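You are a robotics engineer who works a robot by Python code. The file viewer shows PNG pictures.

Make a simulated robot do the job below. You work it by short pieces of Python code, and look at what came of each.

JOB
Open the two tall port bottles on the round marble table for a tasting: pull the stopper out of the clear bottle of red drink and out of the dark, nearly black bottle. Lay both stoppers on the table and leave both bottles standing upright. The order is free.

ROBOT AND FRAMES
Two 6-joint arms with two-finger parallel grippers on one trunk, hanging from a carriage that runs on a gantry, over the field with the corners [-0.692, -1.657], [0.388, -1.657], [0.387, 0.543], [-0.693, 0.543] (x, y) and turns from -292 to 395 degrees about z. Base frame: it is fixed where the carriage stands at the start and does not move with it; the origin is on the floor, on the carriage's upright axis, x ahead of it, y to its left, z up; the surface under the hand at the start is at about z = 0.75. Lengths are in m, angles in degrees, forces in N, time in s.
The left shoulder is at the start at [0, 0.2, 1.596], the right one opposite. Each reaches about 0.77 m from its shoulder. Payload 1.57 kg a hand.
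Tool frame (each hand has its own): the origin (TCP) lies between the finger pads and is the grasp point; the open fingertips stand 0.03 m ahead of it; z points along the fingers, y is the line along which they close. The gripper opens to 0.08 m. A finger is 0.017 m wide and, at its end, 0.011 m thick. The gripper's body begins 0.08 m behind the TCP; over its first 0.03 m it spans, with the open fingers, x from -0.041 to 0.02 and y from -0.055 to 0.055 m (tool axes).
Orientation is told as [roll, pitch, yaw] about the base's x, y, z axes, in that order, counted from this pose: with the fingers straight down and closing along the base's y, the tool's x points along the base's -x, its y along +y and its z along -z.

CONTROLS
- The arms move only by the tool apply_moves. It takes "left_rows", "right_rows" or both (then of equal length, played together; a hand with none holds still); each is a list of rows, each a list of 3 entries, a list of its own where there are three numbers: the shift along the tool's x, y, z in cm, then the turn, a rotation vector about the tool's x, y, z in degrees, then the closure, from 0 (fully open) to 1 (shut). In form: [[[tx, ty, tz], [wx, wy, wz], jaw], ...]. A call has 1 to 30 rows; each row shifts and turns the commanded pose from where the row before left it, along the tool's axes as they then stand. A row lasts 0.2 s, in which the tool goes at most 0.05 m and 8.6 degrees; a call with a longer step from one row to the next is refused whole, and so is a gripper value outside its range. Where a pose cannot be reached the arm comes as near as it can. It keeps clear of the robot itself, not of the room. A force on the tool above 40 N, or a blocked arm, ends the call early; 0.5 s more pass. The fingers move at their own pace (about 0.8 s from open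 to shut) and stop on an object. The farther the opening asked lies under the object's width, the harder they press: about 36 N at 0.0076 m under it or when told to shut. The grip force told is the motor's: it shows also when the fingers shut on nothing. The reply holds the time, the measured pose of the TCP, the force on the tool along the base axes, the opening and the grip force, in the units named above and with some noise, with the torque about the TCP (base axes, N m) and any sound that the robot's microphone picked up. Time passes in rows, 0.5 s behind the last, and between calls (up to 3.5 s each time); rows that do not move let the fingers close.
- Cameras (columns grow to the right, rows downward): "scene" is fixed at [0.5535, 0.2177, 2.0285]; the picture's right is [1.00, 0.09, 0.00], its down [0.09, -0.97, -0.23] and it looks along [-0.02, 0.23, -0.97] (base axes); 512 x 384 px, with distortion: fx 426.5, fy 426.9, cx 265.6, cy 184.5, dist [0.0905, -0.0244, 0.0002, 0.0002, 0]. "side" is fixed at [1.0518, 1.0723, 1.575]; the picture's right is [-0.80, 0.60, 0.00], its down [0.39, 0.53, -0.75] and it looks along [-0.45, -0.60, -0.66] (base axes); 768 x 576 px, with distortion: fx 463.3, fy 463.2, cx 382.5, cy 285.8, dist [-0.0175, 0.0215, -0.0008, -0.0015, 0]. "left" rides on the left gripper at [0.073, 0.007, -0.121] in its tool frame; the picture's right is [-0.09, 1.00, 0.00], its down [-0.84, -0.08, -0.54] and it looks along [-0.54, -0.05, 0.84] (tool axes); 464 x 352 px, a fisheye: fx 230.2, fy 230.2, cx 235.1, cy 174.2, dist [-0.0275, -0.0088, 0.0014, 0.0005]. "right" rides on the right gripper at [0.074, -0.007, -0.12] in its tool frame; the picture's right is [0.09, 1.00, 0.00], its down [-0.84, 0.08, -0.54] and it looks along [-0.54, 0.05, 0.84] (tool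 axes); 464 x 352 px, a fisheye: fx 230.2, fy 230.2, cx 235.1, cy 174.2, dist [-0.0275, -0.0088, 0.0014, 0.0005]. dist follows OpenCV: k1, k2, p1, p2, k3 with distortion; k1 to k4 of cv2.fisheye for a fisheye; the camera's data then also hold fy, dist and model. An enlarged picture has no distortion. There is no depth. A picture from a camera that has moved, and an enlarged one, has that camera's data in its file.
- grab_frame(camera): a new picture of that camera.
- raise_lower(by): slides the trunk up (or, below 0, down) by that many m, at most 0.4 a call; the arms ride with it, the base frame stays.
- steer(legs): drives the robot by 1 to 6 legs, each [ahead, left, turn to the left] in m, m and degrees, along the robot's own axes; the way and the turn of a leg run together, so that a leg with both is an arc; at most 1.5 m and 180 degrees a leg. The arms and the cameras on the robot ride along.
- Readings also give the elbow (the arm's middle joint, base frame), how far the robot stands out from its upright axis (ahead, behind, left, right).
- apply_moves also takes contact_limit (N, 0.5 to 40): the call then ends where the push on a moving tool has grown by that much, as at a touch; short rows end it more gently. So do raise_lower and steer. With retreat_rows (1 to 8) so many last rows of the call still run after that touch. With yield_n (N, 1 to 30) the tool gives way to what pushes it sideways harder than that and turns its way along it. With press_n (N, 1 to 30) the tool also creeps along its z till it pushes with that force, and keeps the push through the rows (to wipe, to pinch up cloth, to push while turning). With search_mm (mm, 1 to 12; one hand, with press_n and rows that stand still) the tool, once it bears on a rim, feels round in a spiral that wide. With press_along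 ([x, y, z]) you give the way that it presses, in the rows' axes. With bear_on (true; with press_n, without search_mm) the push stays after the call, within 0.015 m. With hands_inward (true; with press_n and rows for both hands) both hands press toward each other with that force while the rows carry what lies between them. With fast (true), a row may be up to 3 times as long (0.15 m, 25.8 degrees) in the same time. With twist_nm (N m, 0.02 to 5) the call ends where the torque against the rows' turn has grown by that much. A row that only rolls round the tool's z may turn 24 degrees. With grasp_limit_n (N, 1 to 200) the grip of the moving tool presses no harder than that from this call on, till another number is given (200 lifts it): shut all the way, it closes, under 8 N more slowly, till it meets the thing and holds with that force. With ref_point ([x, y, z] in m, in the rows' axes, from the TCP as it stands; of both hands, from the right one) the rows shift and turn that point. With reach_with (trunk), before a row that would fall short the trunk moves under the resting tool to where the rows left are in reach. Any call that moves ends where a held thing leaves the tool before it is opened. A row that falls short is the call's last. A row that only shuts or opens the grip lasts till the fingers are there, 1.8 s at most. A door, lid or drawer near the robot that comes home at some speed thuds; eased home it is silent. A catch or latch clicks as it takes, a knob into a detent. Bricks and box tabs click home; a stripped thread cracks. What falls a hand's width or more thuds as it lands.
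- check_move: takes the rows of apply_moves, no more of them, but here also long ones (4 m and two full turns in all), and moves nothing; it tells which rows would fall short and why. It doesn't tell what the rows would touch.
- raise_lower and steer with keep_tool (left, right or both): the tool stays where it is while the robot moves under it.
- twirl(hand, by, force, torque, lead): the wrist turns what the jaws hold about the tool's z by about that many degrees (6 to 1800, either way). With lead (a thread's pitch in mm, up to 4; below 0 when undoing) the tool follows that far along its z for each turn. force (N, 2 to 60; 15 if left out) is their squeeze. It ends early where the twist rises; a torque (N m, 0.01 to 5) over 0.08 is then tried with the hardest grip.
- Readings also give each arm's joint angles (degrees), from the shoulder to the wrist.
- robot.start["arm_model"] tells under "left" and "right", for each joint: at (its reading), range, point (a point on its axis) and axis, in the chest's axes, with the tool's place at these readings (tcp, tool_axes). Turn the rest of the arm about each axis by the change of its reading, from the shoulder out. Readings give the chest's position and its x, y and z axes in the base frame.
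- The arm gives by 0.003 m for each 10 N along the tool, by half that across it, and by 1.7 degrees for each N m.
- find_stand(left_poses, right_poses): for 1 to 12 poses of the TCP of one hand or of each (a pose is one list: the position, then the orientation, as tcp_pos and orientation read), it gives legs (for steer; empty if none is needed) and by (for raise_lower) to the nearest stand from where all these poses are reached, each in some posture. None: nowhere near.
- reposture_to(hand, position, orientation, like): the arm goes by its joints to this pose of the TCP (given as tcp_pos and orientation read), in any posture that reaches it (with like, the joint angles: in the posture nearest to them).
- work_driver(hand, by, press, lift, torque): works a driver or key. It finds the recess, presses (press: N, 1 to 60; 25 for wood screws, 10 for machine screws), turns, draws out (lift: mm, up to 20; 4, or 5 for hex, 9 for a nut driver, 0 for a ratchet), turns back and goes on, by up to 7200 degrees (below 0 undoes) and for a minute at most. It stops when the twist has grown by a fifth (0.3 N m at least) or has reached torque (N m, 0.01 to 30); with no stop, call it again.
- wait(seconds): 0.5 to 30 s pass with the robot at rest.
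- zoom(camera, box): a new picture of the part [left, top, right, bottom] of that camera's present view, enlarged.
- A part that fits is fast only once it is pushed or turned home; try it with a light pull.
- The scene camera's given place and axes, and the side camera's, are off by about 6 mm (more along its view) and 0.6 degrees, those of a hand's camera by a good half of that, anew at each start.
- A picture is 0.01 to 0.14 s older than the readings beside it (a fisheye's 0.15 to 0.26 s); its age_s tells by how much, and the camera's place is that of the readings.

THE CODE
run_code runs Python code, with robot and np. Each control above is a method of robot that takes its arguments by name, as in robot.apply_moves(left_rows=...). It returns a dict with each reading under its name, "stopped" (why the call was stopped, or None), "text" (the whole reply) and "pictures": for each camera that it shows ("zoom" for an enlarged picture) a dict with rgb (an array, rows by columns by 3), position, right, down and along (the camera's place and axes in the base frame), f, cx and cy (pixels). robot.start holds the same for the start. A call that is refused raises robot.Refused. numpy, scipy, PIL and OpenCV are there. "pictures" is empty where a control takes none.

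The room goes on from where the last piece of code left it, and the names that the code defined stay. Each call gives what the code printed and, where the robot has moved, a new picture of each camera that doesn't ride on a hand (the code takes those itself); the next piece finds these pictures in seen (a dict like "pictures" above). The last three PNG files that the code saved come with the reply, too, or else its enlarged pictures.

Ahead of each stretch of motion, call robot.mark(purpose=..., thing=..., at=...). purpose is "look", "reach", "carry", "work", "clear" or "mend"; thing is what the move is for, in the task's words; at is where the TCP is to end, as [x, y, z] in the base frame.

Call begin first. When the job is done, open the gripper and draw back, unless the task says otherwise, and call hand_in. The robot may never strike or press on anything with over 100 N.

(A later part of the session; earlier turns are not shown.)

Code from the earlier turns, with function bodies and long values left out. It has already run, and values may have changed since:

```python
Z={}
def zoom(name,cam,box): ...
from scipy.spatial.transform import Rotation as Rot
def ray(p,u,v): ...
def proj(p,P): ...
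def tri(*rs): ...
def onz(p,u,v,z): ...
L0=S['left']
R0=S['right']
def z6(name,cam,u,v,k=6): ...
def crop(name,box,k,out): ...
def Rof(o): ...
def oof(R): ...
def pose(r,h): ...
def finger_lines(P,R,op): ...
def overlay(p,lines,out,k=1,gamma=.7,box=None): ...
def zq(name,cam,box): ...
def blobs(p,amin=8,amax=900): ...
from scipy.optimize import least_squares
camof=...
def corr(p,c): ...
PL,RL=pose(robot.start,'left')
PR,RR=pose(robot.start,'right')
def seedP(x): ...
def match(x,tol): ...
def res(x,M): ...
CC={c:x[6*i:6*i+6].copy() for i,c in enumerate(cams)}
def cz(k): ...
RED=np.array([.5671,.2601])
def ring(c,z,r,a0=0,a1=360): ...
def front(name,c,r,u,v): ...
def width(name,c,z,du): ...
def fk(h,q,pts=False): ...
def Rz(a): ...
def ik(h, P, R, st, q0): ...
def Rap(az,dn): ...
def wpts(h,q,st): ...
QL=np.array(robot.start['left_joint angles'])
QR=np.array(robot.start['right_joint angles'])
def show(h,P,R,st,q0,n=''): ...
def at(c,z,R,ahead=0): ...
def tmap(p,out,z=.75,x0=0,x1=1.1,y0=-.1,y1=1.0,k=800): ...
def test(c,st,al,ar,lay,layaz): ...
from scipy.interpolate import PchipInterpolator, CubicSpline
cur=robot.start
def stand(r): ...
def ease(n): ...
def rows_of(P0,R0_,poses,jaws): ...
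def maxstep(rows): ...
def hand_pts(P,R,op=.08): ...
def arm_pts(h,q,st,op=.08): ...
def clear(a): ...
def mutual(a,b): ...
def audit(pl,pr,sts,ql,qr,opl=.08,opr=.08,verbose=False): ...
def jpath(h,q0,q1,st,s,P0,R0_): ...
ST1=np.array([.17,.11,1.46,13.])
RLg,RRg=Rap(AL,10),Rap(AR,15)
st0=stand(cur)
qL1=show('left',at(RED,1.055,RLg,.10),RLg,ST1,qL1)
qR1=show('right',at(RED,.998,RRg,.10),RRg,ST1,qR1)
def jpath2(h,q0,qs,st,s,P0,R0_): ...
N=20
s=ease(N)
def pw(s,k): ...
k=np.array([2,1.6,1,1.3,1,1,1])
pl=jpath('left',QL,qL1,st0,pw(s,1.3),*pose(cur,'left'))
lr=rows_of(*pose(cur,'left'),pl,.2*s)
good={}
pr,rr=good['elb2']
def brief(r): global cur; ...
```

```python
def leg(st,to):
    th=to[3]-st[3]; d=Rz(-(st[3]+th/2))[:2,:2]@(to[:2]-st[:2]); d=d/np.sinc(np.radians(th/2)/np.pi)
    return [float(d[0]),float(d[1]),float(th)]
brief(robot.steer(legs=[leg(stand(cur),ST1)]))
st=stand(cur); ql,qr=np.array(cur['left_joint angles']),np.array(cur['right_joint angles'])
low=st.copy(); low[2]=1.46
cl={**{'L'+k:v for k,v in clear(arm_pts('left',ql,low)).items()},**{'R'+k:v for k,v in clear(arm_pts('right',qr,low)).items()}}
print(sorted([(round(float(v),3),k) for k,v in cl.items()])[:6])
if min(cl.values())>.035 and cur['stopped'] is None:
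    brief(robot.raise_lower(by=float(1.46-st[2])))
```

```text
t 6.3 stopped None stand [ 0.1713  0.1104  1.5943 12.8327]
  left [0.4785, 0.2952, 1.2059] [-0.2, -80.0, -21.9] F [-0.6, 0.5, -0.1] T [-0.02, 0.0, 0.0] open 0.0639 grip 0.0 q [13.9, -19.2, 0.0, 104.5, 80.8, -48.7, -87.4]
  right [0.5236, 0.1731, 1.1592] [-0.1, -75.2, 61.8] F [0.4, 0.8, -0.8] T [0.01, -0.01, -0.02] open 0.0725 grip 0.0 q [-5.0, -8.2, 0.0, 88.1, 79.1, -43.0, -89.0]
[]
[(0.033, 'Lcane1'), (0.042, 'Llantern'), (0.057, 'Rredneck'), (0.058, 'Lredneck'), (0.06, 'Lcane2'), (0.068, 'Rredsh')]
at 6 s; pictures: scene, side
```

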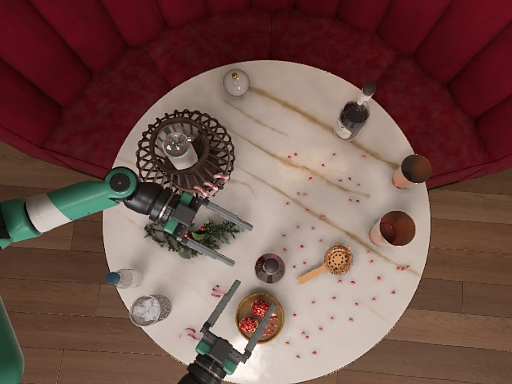

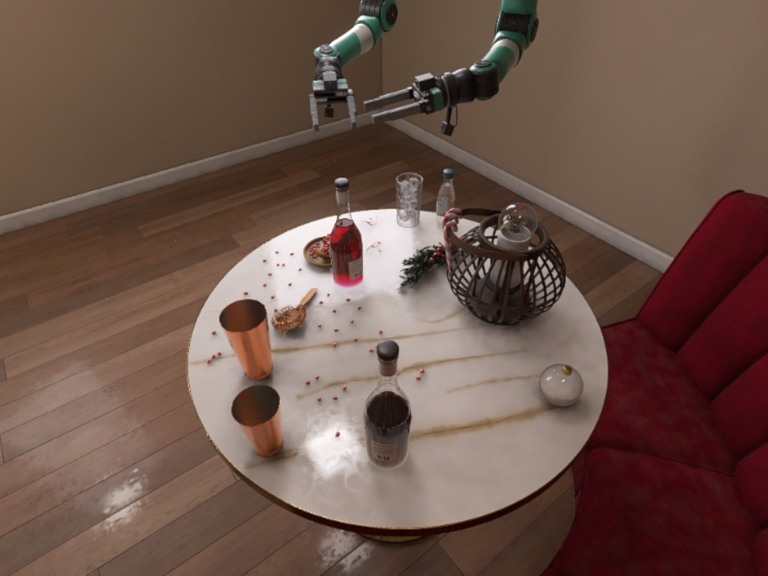

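```python
brief(robot.raise_lower(by=float(1.46-st[2])))
# hand-camera corrections carried in the tool frame
TC={h:(pose(robot.start,h)[1].T@CC[h][:3],pose(robot.start,h)[1].T@CC[h][3:]) for h in('left','right')}
def hz(name,h,box):
    r=robot.zoom(camera=h,box=box); p=r['pictures']['zoom']; R=pose(cur,h)[1]
    Z[name]=corr(p,np.r_[R@TC[h][0],R@TC[h][1]]); return Z[name]
def hg(name,h):
    r=robot.grab_frame(camera=h); p=r['pictures'][h]; R=pose(cur,h)[1]
    Z[name]=corr(p,np.r_[R@TC[h][0],R@TC[h][1]]); return Z[name]
def neck(c): return [ring(c,z,r) for z,r in[(1.0523,.0168),(1.0428,.0168),(1.0343,.016),(1.0015,.0146)]]
def boxat(h,P,half):
    p=hg('tmp',h); u,v=proj(p,P)[0]; return [int(max(u-half,0)),int(max(v-half,0)),int(min(u+half,464)),int(min(v+half,352))]
for h,o in(('left','c1.png'),('right','c2.png')):
    p=hz(h+'_a',h,boxat(h,np.r_[RED,1.025],50)); overlay(p,neck(RED),o,2)
```

```text
t 8.4 stopped None stand [ 0.1716  0.1107  1.4612 12.8495]
  left [0.4795, 0.2952, 1.0727] [-0.1, -80.0, -22.1] F [0.1, 0.7, 0.3] T [0.01, 0.02, 0.0] open 0.0639 grip 0.1 q [13.9, -19.2, 0.0, 104.6, 80.7, -48.7, -87.3]
  right [0.5239, 0.1737, 1.0237] [-0.4, -75.2, 61.9] F [-0.5, 0.5, 0.1] T [0.0, 0.03, 0.03] open 0.0725 grip 0.1 q [-5.0, -8.2, 0.0, 88.1, 79.0, -43.0, -89.0]
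[]
at 8 s; pictures: scene, side, c1.png, c2.png
```

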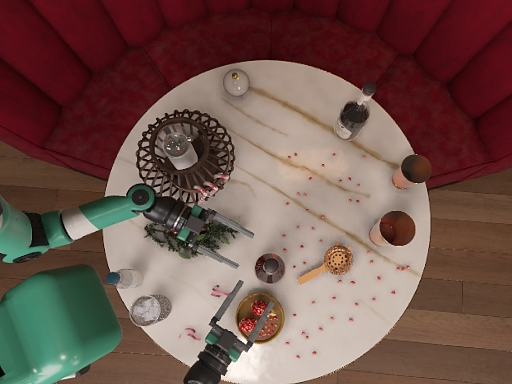

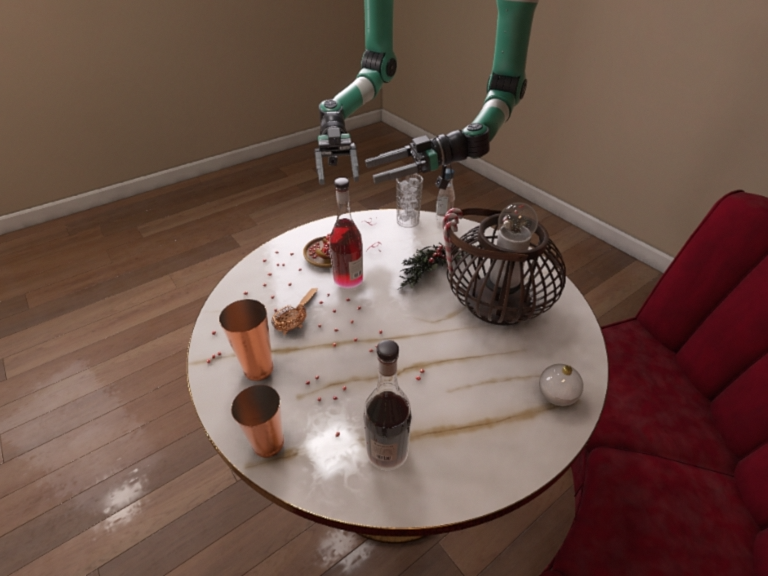

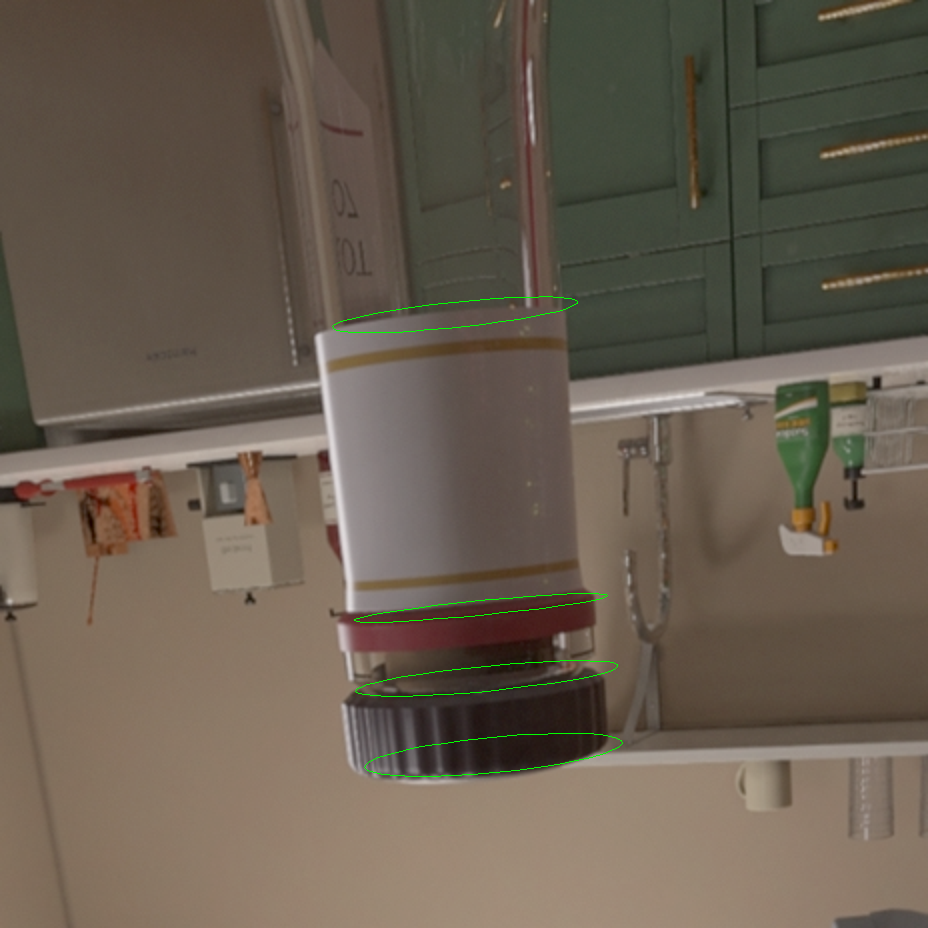

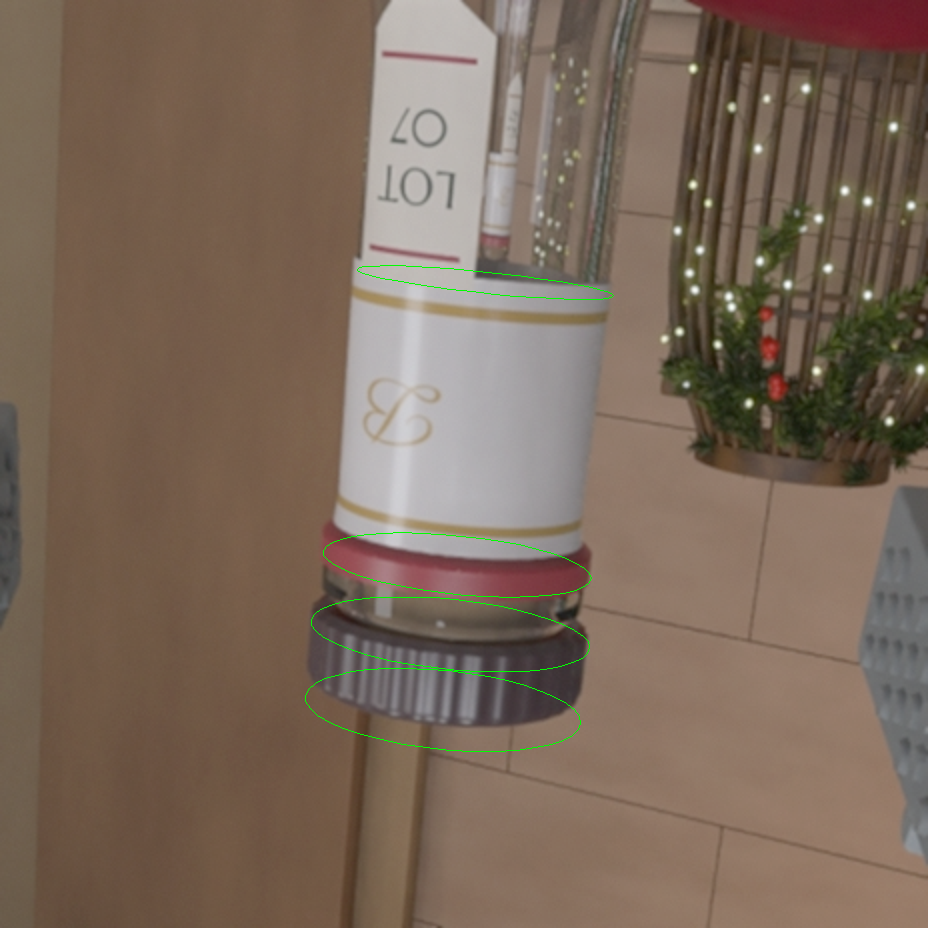

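```python
def fz(name,cam,box):
    camof[name]=cam; zq(name,cam,box); return cz(name)
def fls(): return finger_lines(*pose(cur,'left'),cur['left_opening'])+finger_lines(*pose(cur,'right'),cur['right_opening'])
RED=np.array([.5664,.2586])
overlay(fz('s1','side',[295,130,423,226]),fls()+neck(RED),'c1.png',2,box=(80,80,640,520))
overlay(fz('t1','scene',[205,215,315,315]),fls()+neck(RED)[:1],'c2.png',2)
overlay(hz('l1','left',[150,70,320,230]),fls()[:6]+neck(RED),'c3.png',2)
```

```text
at 8 s; pictures: c1.png, c2.png, c3.png
```

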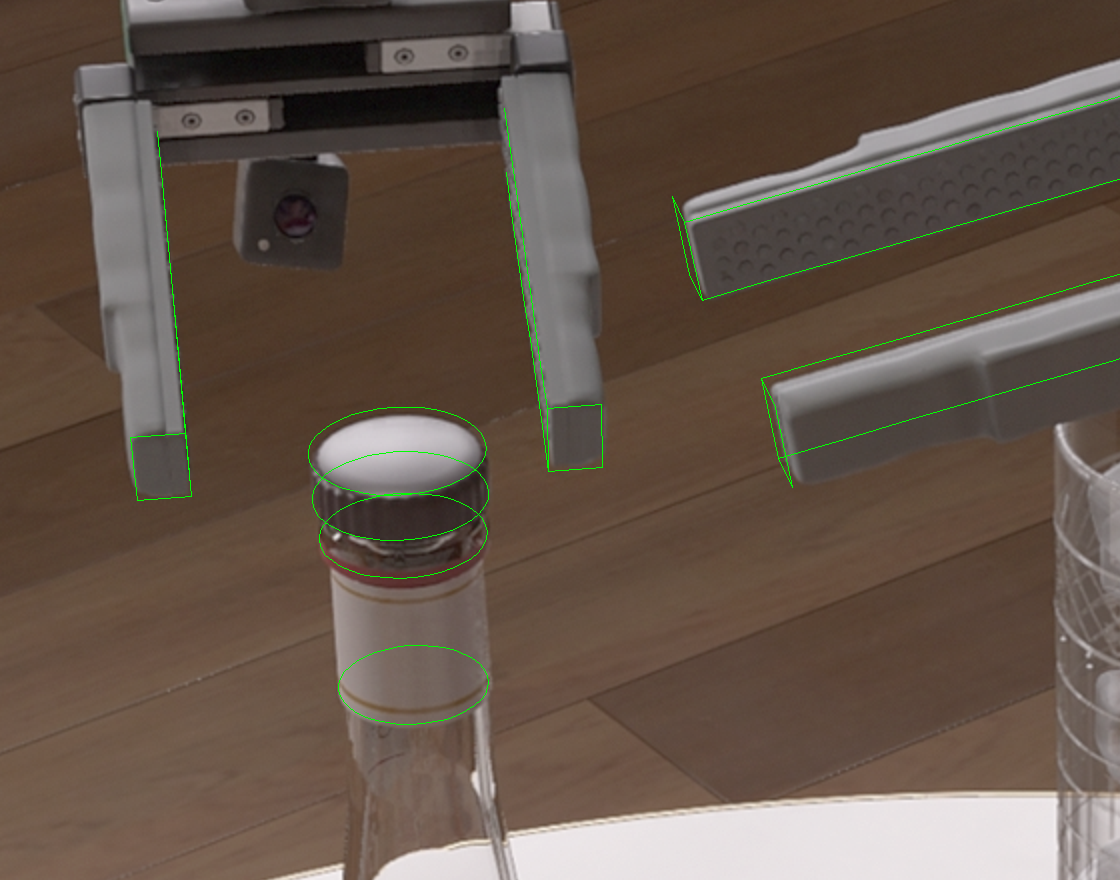

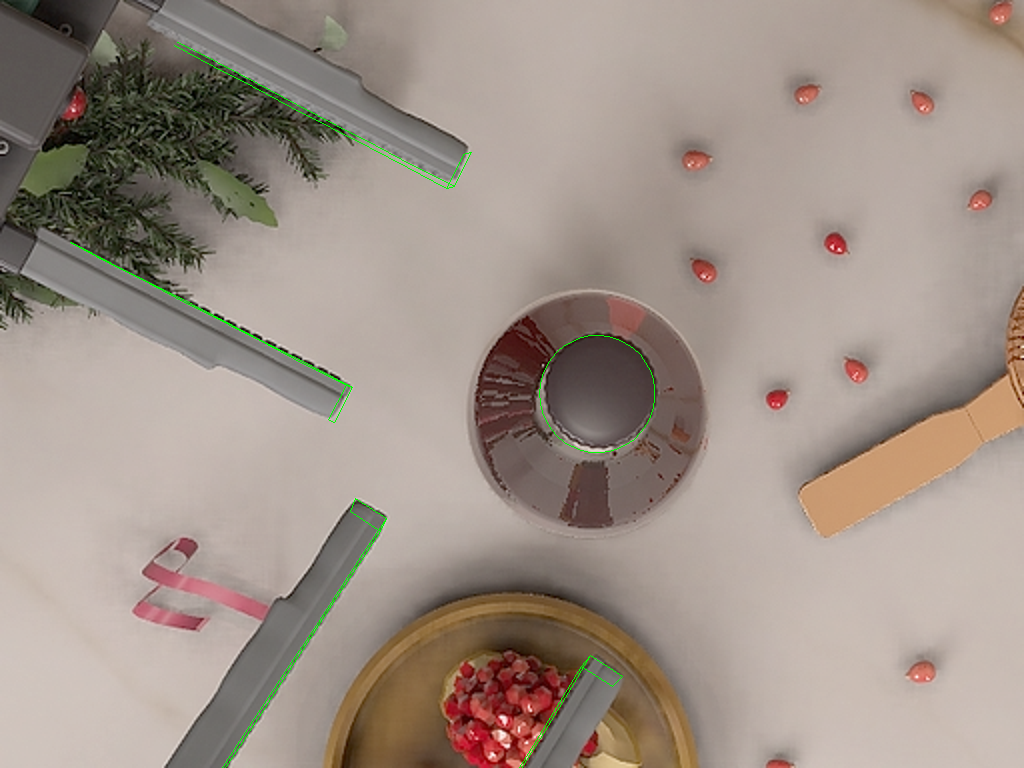

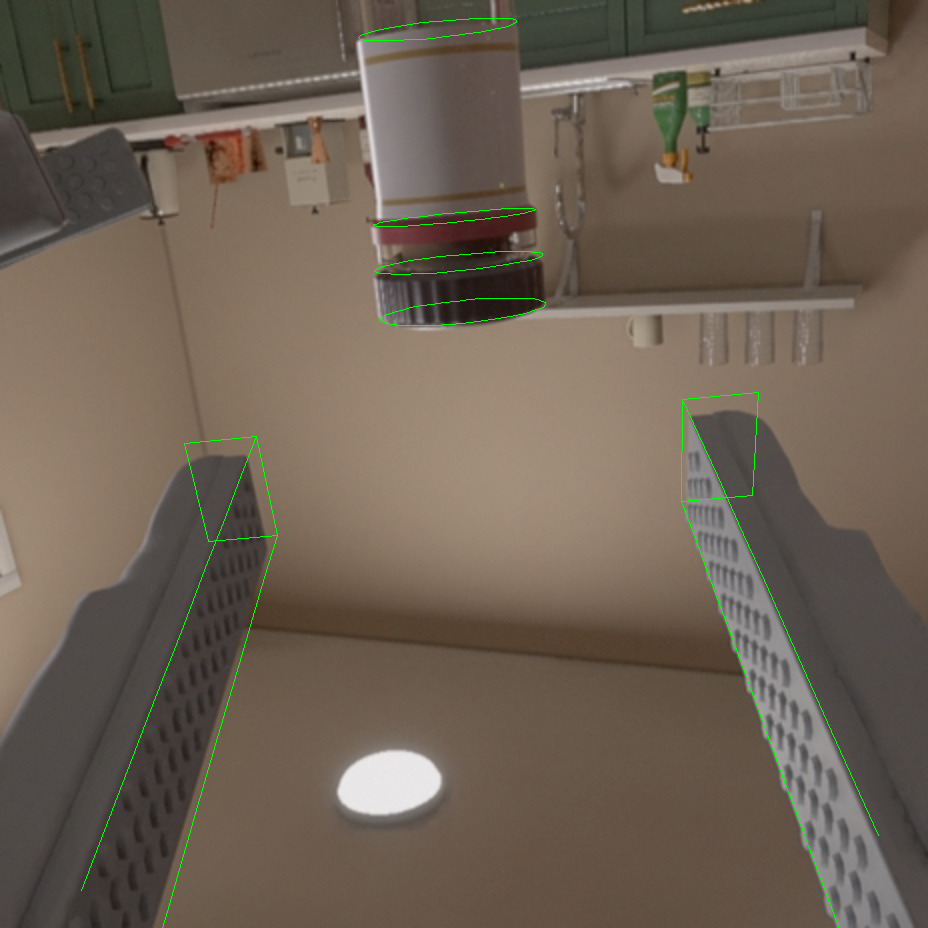

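```python
def rel(p,P,R): return R.T@(np.array(p['position'])-P), R.T@np.stack([p['right'],p['down'],p['along']],1)
print(rel(L0,PL,RL)[0],rel(L0,PL,RL)[1][:,2]); print(rel(R0,PR,RR)[0],rel(R0,PR,RR)[1][:,2])
for h in('left','right'):
  for i in range(4):
    r=robot.grab_frame(camera=h); p=r['pictures'][h]
    a,b=rel(p,*pose(cur,h)); print(h,a,b[:,2],p['position'],[k for k in r.keys()] if i==0 else '')
```

```text
[ 0.0745  0.0063 -0.1194] [-0.536  -0.0505  0.8428]
[ 0.0737 -0.0068 -0.1203] [-0.5414  0.0492  0.8394]
left [ 0.0733  0.0051 -0.1222] [-0.5385 -0.0477  0.8413] [0.3582 0.3502 1.0217] ['stopped', 'text', 'taken', 'pictures']
left [ 0.0733  0.0051 -0.1222] [-0.5385 -0.0477  0.8413] [0.3582 0.3502 1.0217] 
left [ 0.0733  0.0051 -0.1222] [-0.5385 -0.0477  0.8413] [0.3582 0.3502 1.0217] 
left [ 0.0733  0.0051 -0.1222] [-0.5385 -0.0477  0.8413] [0.3582 0.3502 1.0217] 
right [ 0.0723 -0.0077 -0.1206] [-0.5388  0.0517  0.8409] [0.4663 0.0513 0.9846] ['stopped', 'text', 'taken', 'pictures']
right [ 0.0723 -0.0077 -0.1206] [-0.5388  0.0517  0.8409] [0.4663 0.0513 0.9846] 
right [ 0.0723 -0.0077 -0.1206] [-0.5388  0.0517  0.8409] [0.4663 0.0513 0.9846] 
right [ 0.0723 -0.0077 -0.1206] [-0.5388  0.0517  0.8409] [0.4663 0.0513 0.9846]
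at 8 s; pictures: none, as the robot has not moved
```

```python
def line(P0,R0_,P1,R1,s):
    rv=Rot.from_matrix(R1@R0_.T).as_rotvec()
    return [(P0+(P1-P0)*t,Rot.from_rotvec(rv*t).as_matrix()@R0_) for t in s]
def qs_(): return np.array(cur['left_joint angles']),np.array(cur['right_joint angles'])
RED=np.array([.5667,.2590])
s=ease(8)
GL=at(RED,1.0518,RLg,.018); GR=at(RED,.998,RRg,.008)
pl=line(*pose(cur,'left'),GL,RLg,s); pr=line(*pose(cur,'right'),GR,RRg,s)
pl+=[pl[-1]]*2; pr+=[pr[-1]]*2
jl=list(.2+.18*s)+[.38,.38]; jr=list(.1+.3*s**2)+[.45,1]
audit(pl,pr,stand(cur),*qs_(),opl=.052,opr=.05)
lr=rows_of(*pose(cur,'left'),pl,jl);rr=rows_of(*pose(cur,'right'),pr,jr)
t=robot.check_move(left_rows=lr,right_rows=rr)['text'];print(t)
if t.startswith('every row'):
    robot.mark(purpose='reach',thing='neck and stopper of the clear bottle of red drink',at=[float(v) for v in GR])
    brief(robot.apply_moves(left_rows=lr,right_rows=rr))
    overlay(fz('s1','side',[295,140,423,236]),[],'c1.png',2,box=(80,80,640,520))
    overlay(fz('t1','scene',[225,230,311,295]),[],'c2.png',2)
    overlay(hz('l1','left',[160,100,310,250]),[],'c3.png',2)
```

```text
ik err 0.0000 mutual 0.026 {'Rredneck': 0.002, 'Lredneck': 0.003, 'Rredsh': 0.019, 'Lcane1': 0.033, 'Llantern': 0.045, 'Rredbody': 0.053, 'Lcane2': 0.059}
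every row is in reach
t 11.6 stopped None stand [ 0.1717  0.1106  1.4613 12.8439]
  left [0.5503, 0.265, 1.0546] [-0.3, -80.1, -21.6] F [0.4, 0.3, 0.7] T [0.03, 0.0, -0.01] open 0.0502 grip 0.1 q [-1.4, -7.8, 0.0, 90.5, 83.0, -33.1, -88.1]
  right [0.5626, 0.2523, 1.0008] [0.4, -75.2, 61.6] F [1.0, -0.8, 0.8] T [0.05, 0.06, -0.05] open 0.0318 grip 35.7 q [-17.6, 7.4, 0.0, 64.0, 92.3, -30.5, -101.5]
["left joints allow a turn about the tool's z of: [80.0, -260.0]", "right joints allow a turn about the tool's z of: [270.0, -70.0]"]
at 12 s; pictures: scene, side, c1.png, c2.png, c3.png
```

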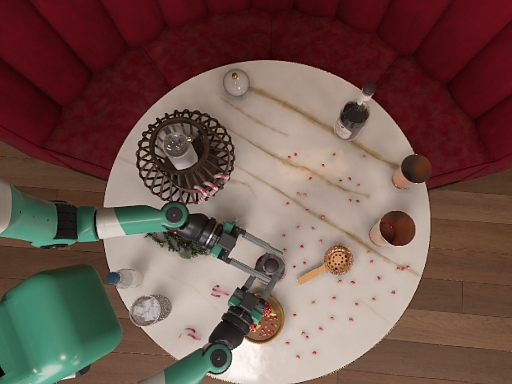

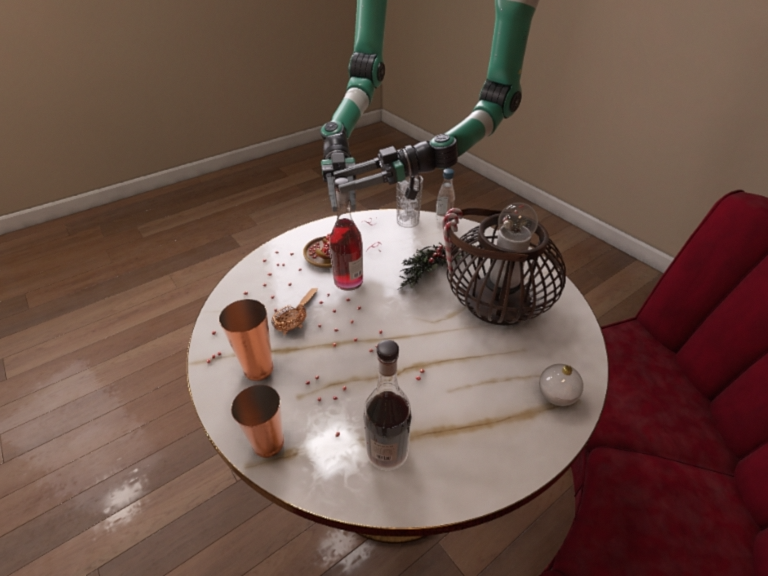

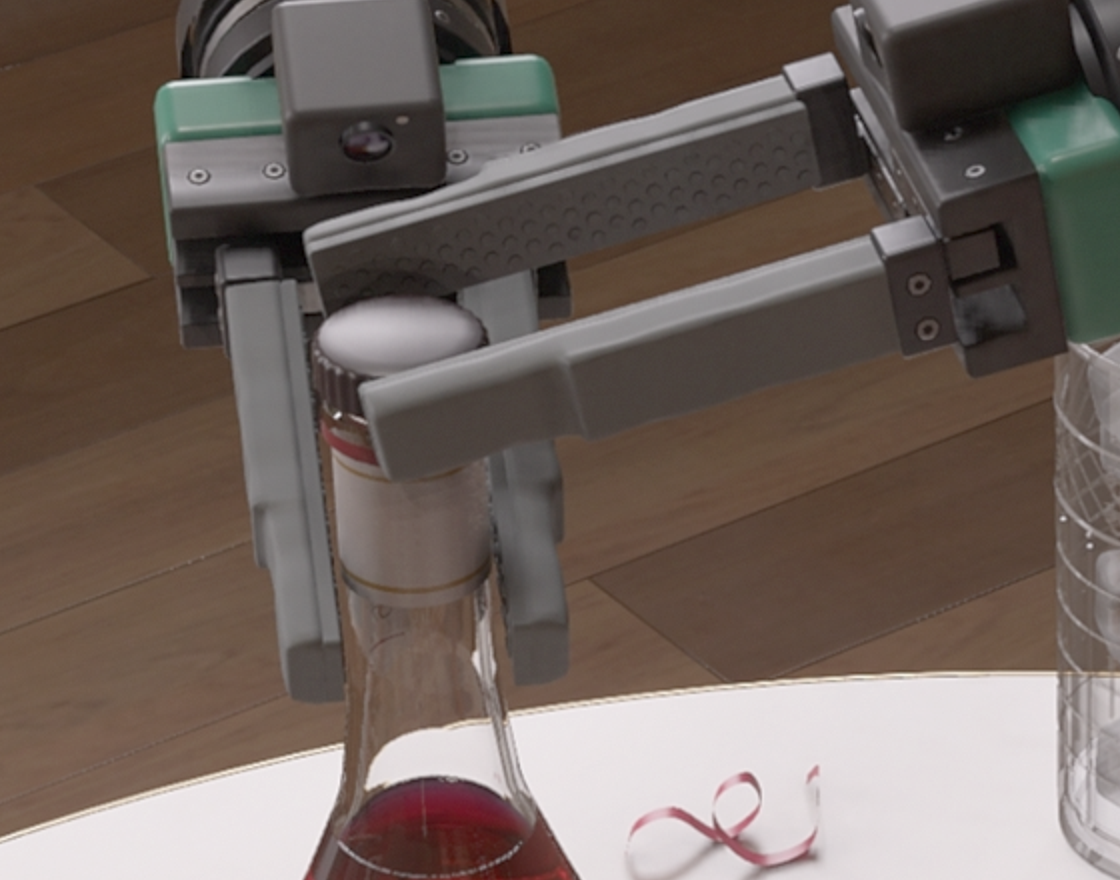

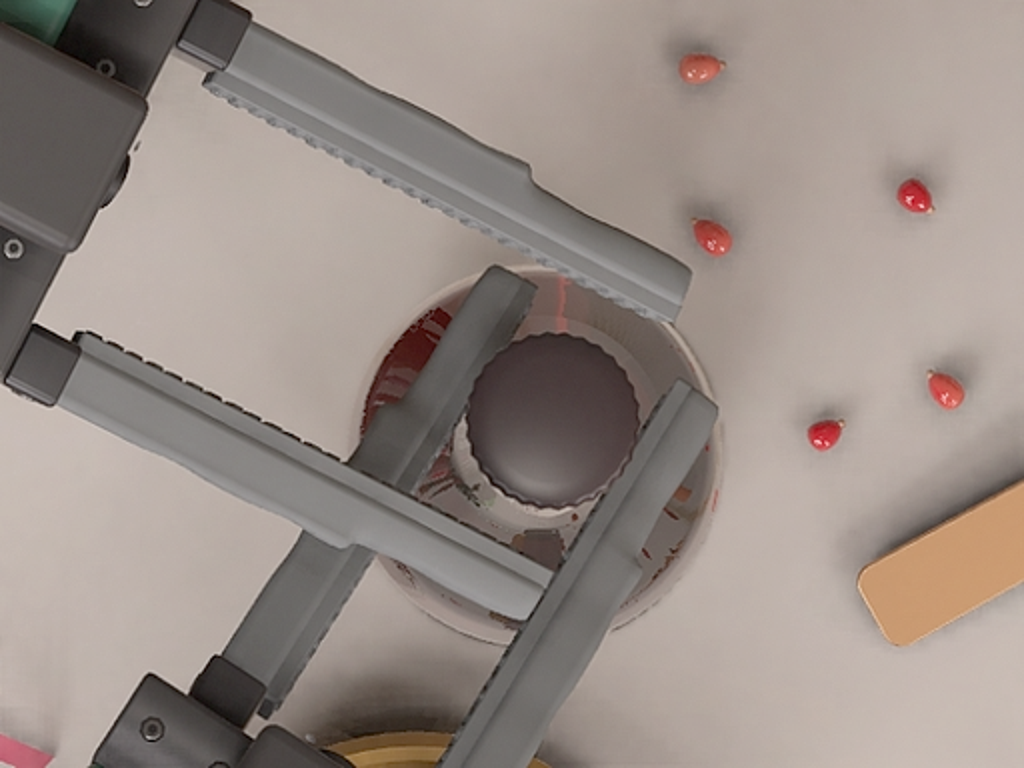

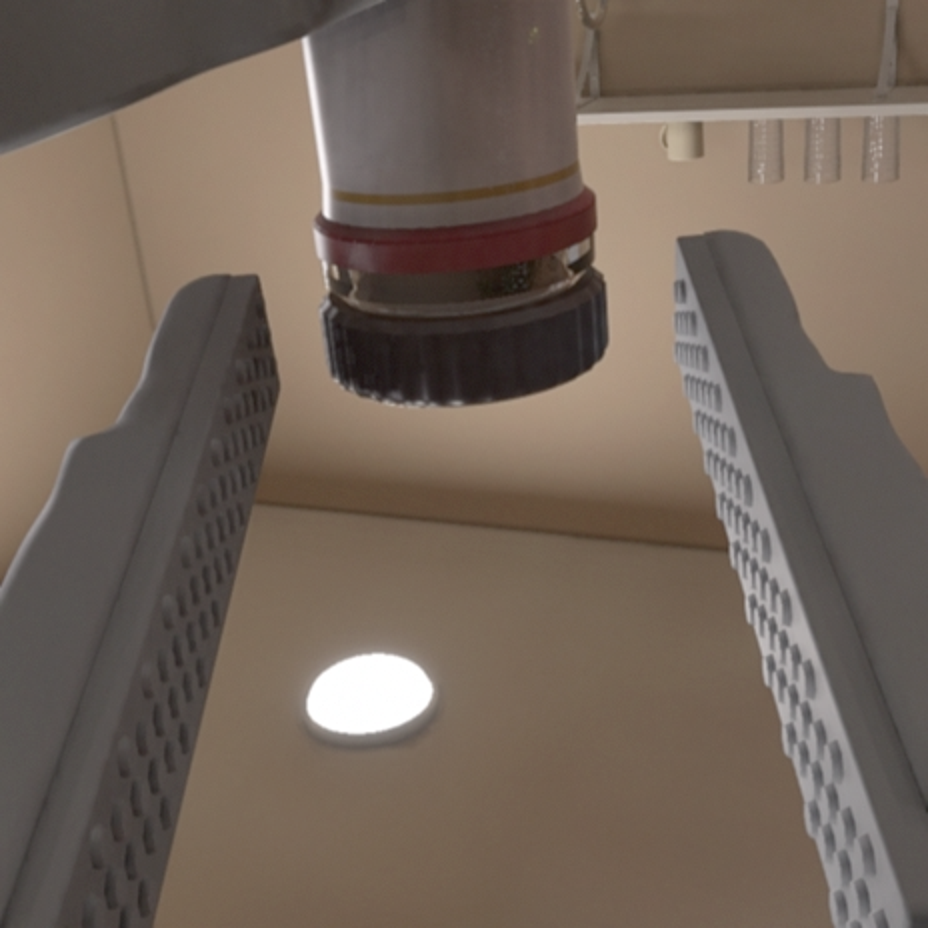

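```python
def toolcam(p,tips,op):
    # camera in the tool frame, trimmed so the two lower inner fingertip corners fit
    q=dict(p); q['position']=np.array([.073,.007,-.121]); 
    a=np.array([-.54,-.05,.84]);a/=np.linalg.norm(a); r_=np.array([-.09,1,0]);r_-=a*(a@r_);r_/=np.linalg.norm(r_)
    q['along'],q['right'],q['down']=a,r_,np.cross(a,r_)
    T=np.array([[.0083,-op/2,.03],[.0083,op/2,.03]])
    f=lambda c:np.r_[(proj(corr(q,c),T)-tips).ravel()/.7,c[:3]/.002,c[3:]/.006]
    c=least_squares(f,np.zeros(6),x_scale=.003).x; print('trim',c); return corr(q,c)
q=toolcam(Z['l1'],np.array([[259,275],[678,237]])/2,cur['left_opening'])
up=RLg.T@[0,0,1]
def capring(c,dz,r):
    e1=np.array([0,1,0.]);e2=np.cross(up,e1);t=np.linspace(0,2*np.pi,60)
    return c+up*dz+r*(np.outer(np.cos(t),e1)+np.outer(np.sin(t),e2))
# near point of the head's lower rim, and its two side points
for n,uv,dzt in[('near',(466,332),-.0168*np.cos(np.radians(10))),('left',(320,306),-.002),('right',(605,279),-.002)]:
    o,d=ray(q,uv[0]/2,uv[1]/2); zt=.018+.0015+dzt; P=o+d*(zt-o[2])/d[2]
    print(n,P,'height over pad edge point',(P-np.array([.0085,0,.018]))@up)
c=np.array([.0085,0,.018])
overlay(q,finger_lines(np.zeros(3),np.eye(3),cur['left_opening'])+[capring(c,0,.0168),capring(c,.0095,.0168)],'c1.png',2,gamma=.5)
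```

```text
trim [-0.0005 -0.0011  0.0056 -0.0009  0.0027  0.0046]
near [0.012  0.0002 0.003 ] height over pad edge point -0.0008415293641728251
left [ 0.0094 -0.0164  0.0175] height over pad edge point -0.0007597220431704733
right [0.0096 0.0155 0.0175] height over pad edge point -0.0010398942600808594
at 12 s; pictures: c1.png
```

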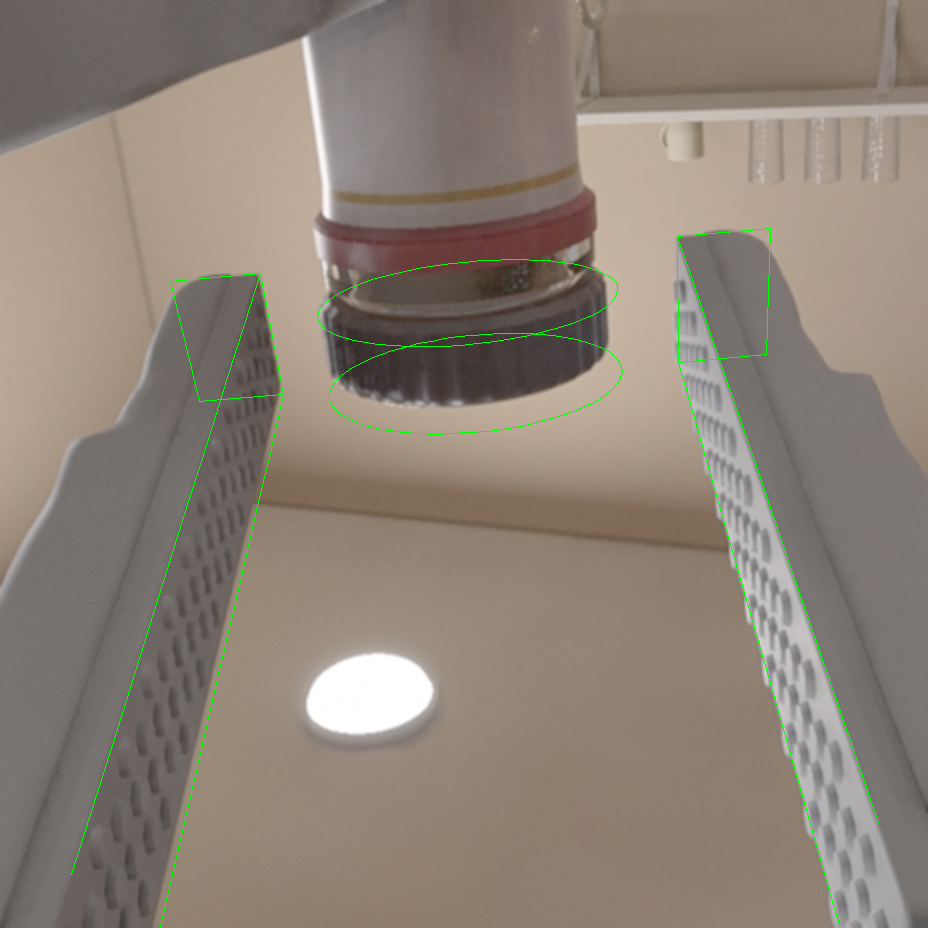

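```python
def wrow(R,d,j): return [list(map(float,R.T@np.array(d)*100)),[0,0,0],j]
def pull(RL_,RR_):
    dz=[.002,.003,.003,.003,.003,.004,.004,.005,.006,.007,.006,.004]
    dr=[-.001,-.001,0,0,0,0,0,0,0,.001,.001,0]
    lr=[[[0,0,0],[0,0,0],1.0]]+[wrow(RL_,[0,0,d],1.0) for d in dz]
    rr=[[[0,0,0],[0,0,0],1.0]]+[wrow(RR_,[0,0,d],1.0) for d in dr]
    return lr,rr
lr,rr=pull(RLg,RRg)
t=robot.check_move(left_rows=lr,right_rows=rr)['text'];print(t)
if t.startswith('every row'):
    robot.mark(purpose='work',thing='stopper of the clear bottle of red drink',at=[float(v) for v in GL+[0,0,.05]])
    brief(robot.apply_moves(left_rows=lr,right_rows=rr))
    overlay(fz('s1','side',[285,130,433,296]),[],'c1.png',2,box=(150,0,560,576))
    overlay(hz('l1','left',[140,40,330,230]),[],'c3.png',2)
```

```text
every row is in reach
t 15.1 stopped None stand [ 0.1716  0.1107  1.4613 12.8495]
  left [0.5511, 0.2647, 1.1059] [-0.4, -80.1, -21.6] F [0.0, 0.3, 0.2] T [0.01, -0.01, 0.02] open 0.0315 grip 36.4 q [-1.5, -9.2, 0.0, 104.1, 66.0, -36.4, -67.4]
  right [0.5627, 0.2523, 1.0008] [0.5, -75.3, 61.6] F [0.3, 0.3, -0.2] T [0.09, 0.06, 0.04] open 0.0318 grip 35.8 q [-17.5, 7.4, 0.0, 63.8, 92.7, -30.6, -101.9]
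["left joints allow a turn about the tool's z of: [100.0, -240.0]", "right joints allow a turn about the tool's z of: [270.0, -70.0]", 'heard: pop']
at 15 s; pictures: scene, side, c1.png, c3.png
```

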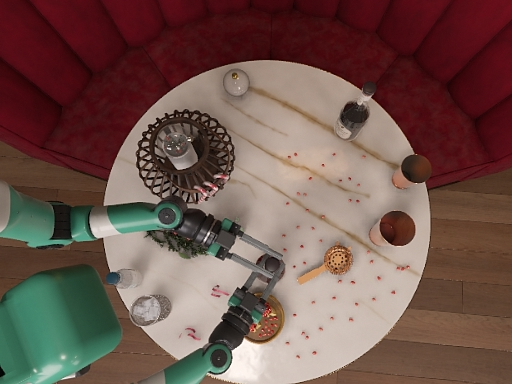

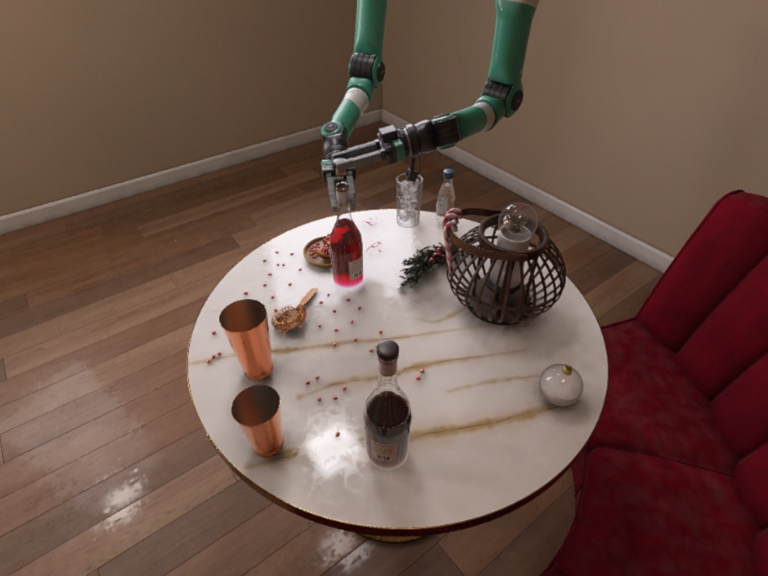

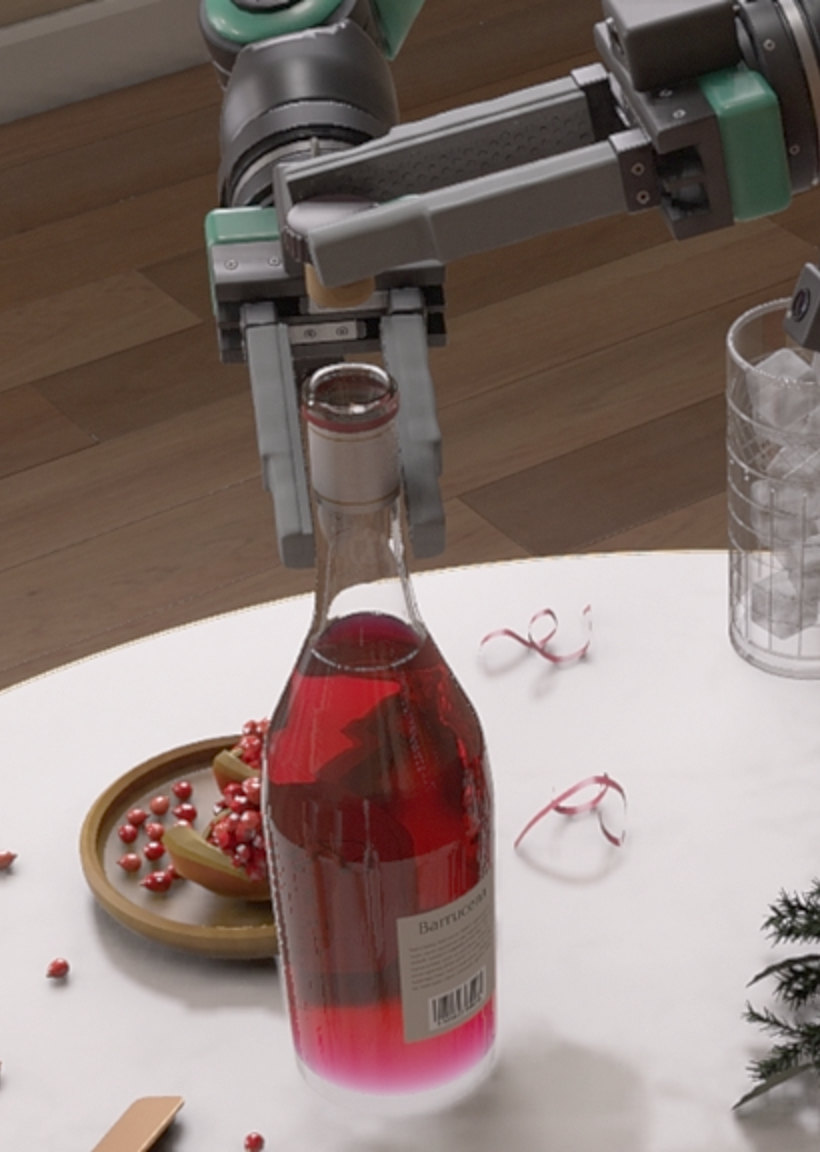

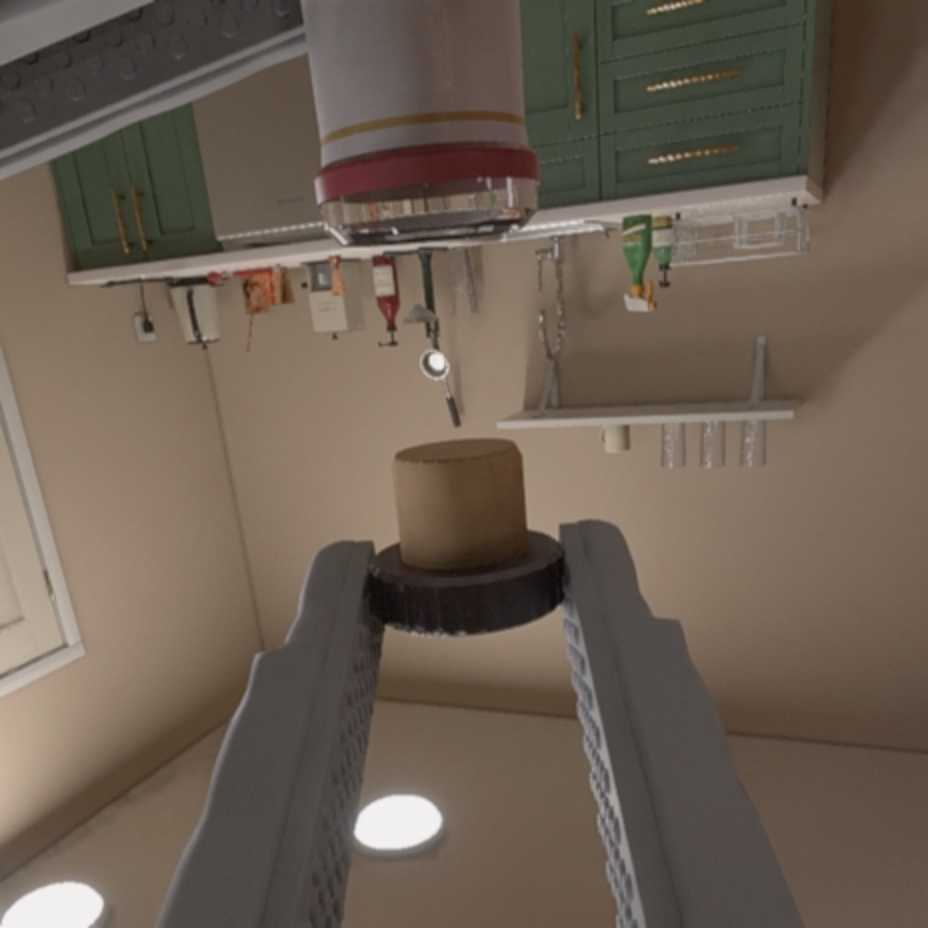

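```python
def path(P0,R0_,vias,s):
    # vias: (u, position, azimuth, tilt); smooth through them
    o=oof(R0_); z=R0_[:,2]; az0=np.degrees(np.arctan2(R0_[1,1],R0_[0,1]))-90; dn0=np.degrees(np.arctan2(-z[2],-R0_[2,0]))
    U=[0]+[v[0] for v in vias]; Y=np.array([np.r_[P0,az0,dn0]]+[np.r_[v[1],v[2],v[3]] for v in vias])
    f=PchipInterpolator(U,Y); d=Rot.from_matrix(R0_@Rap(az0,dn0).T).as_rotvec()
    return [(f(t)[:3],Rot.from_rotvec(d*(1-t)).as_matrix()@Rap(*f(t)[3:])) for t in s]
N=20; s=ease(N)
LAY1=np.array([.455,.255,.797])
pl=path(*pose(cur,'left'),[(.22,[.485,.285,1.075],-21,20),(.5,[.455,.275,.965],-16,46),(.78,[.455,.26,.862],-10,71),(1,LAY1,-8,82)],s)
PR0,RR0=pose(cur,'right')
pr=[(PR0,RR0)]*4+path(PR0,RR0,[(.45,at(RED,1.0,RRg,.085),62,15),(1,[.505,.135,1.165],60,12)],ease(N-4))
audit(pl,pr,stand(cur),*qs_(),opl=.032,opr=.07,verbose=True)
lr=rows_of(*pose(cur,'left'),pl,[1]*N);rr=rows_of(PR0,RR0,pr,[.1]*N);print(maxstep(lr),maxstep(rr))
print(robot.check_move(left_rows=lr,right_rows=rr)['text'])
```

```text
0 [ -1 -10   0 105  65 -37 -67] [ -18    7    0   64   93  -31 -102] 0.0 0.0
1 [  0 -12   0 107  65 -39 -66] [ -18    7    0   64   93  -31 -102] 0.0 0.0
2 [  2 -14   0 109  64 -41 -66] [ -18    7    0   64   93  -31 -102] 0.0 0.0
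3 [  4 -16   0 111  62 -43 -65] [ -18    7    0   64   93  -31 -102] 0.0 0.0
4 [  6 -18   0 113  60 -46 -64] [ -17    7    0   65   92  -31 -101] 0.0 0.0
5 [  6 -19   0 114  55 -47 -61] [ -16    5    0   67   91  -32 -100] 0.0 0.0
6 [  5 -20   0 115  49 -47 -56] [-15   3   0  69  89 -33 -98] 0.0 0.0
7 [  1 -21   0 114  39 -47 -48] [-14   1   0  73  87 -34 -96] 0.0 0.0
8 [ -4 -20   0 111  28 -47 -37] [-12  -1   0  76  85 -36 -94] 0.0 0.0
9 [ -9 -17   0 107  19 -49 -27] [-10  -3   0  80  82 -38 -92] 0.0 0.0
10 [-13 -13   0 101  11 -52 -18] [ -9  -5   0  84  80 -40 -90] 0.0 0.0
11 [-16  -9   0  94   6 -55 -11] [ -7  -8   0  88  78 -42 -87] 0.0011 0.0
12 [-19  -5   0  86   3 -55  -6] [ -5 -10   0  93  75 -44 -84] 0.0061 0.0
13 [-20  -1   0  77   1 -55  -3] [ -3 -12   0 100  72 -47 -79] 0.0077 0.0
14 [-21   3   0  69   1 -55  -2] [ -1 -14   0 106  69 -50 -75] 0.0059 0.0
15 [-21   7   0  61   0 -55  -1] [  1 -15   0 112  67 -53 -70] 0.002 0.0
16 [-21  11   0  54   0 -54   0] [  2 -16   0 117  65 -55 -66] 0.0 0.0
17 [-22  14   0  46   0 -51   1] [  2 -16   0 121  63 -55 -62] 0.0 0.0036
18 [-22  17   0  40   0 -48   1] [  2 -17   0 124  62 -55 -59] 0.0 0.0062
19 [-22  19   0  35   0 -46   1] [  1 -17   0 126  61 -55 -58] 0.0 0.0079
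ik err 0.0079 mutual 0.015 {'Rredneck': 0.013, 'Lgarland': 0.02, 'Rredsh': 0.022, 'Lredneck': 0.031, 'Lredbody': 0.04, 'Lcane1': 0.053, 'Lredsh': 0.053}
(np.float64(3.25), np.float64(7.33)) (np.float64(2.35), np.float64(0.6))
left hand would fall short: row 13, 14 (row 13: joint 5 at its end (1 is at the shoulder); short by 0.02 m and 6.0 degrees; another posture of the arm reaches the last pose; with reach_with the robot looks for a place from which the rows are in reach)
right hand would fall short: row 18, 20 (row 18: joint 5 at its end (1 is at the shoulder); short by 0.011 m and 0.0 degrees; another posture of the arm reaches the last pose; with reach_with the robot looks for a place from which the rows are in reach)
at 15 s; pictures: scene, side
```

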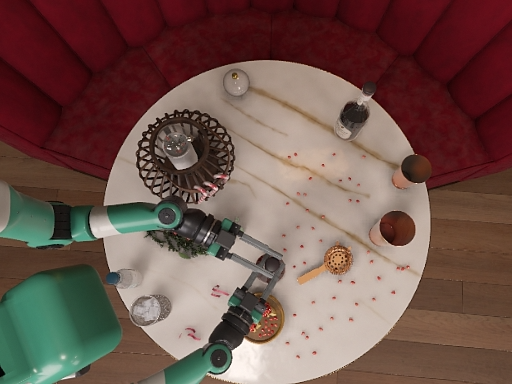

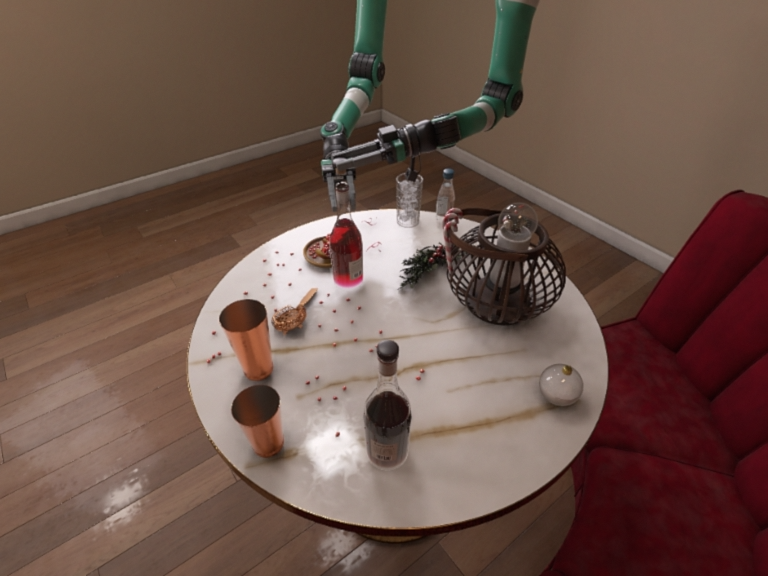

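```python
N=22; s=ease(N)
pl=path(*pose(cur,'left'),[(.24,[.475,.29,1.085],-20,15),(.5,[.45,.28,.965],-16,38),(.78,[.452,.262,.858],-10,65),(1,LAY1,-8,82)],s)
pr=[(PR0,RR0)]*4+path(PR0,RR0,[(.42,at(RED,1.0,RRg,.09),62,15),(1,[.53,.14,1.16],56,8)],ease(N-6)); pr+=[pr[-1]]*2
print([round(mutual(hand_pts(*a,.032),hand_pts(*b,.07)),3).item() for a,b in zip(pl,pr)])
audit(pl,pr,stand(cur),*qs_(),opl=.032,opr=.07)
lr=rows_of(*pose(cur,'left'),pl,[1]*N);rr=rows_of(PR0,RR0,pr,[.1]*N);print(maxstep(lr),maxstep(rr))
t=robot.check_move(left_rows=lr,right_rows=rr)['text'];print(t)
mm=min(mutual(hand_pts(*a,.032),hand_pts(*b,.07)) for a,b in zip(pl,pr))
if t.startswith('every row') and mm>.025:
    robot.mark(purpose='carry',thing='stopper of the clear bottle of red drink',at=[.455,.255,.785])
    brief(robot.apply_moves(left_rows=lr,right_rows=rr))
    overlay(fz('s1','side',[310,190,440,300]),[],'c1.png',1)
    overlay(hz('l1','left',[120,50,350,250]),[],'c3.png',2)
```

```text
[0.058, 0.058, 0.055, 0.052, 0.052, 0.056, 0.054, 0.039, 0.021, 0.029, 0.06, 0.084, 0.083, 0.094, 0.11, 0.113, 0.112, 0.115, 0.119, 0.124, 0.123, 0.123]
ik err 0.0000 mutual 0.021 {'Rredneck': 0.012, 'Lgarland': 0.02, 'Rredsh': 0.022, 'Lredneck': 0.036, 'Lredbody': 0.04, 'Llantern': 0.046, 'Lcane1': 0.049}
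(np.float64(3.64), np.float64(6.79)) (np.float64(2.1), np.float64(1.49))
every row is in reach
at 15 s; pictures: scene, side
```

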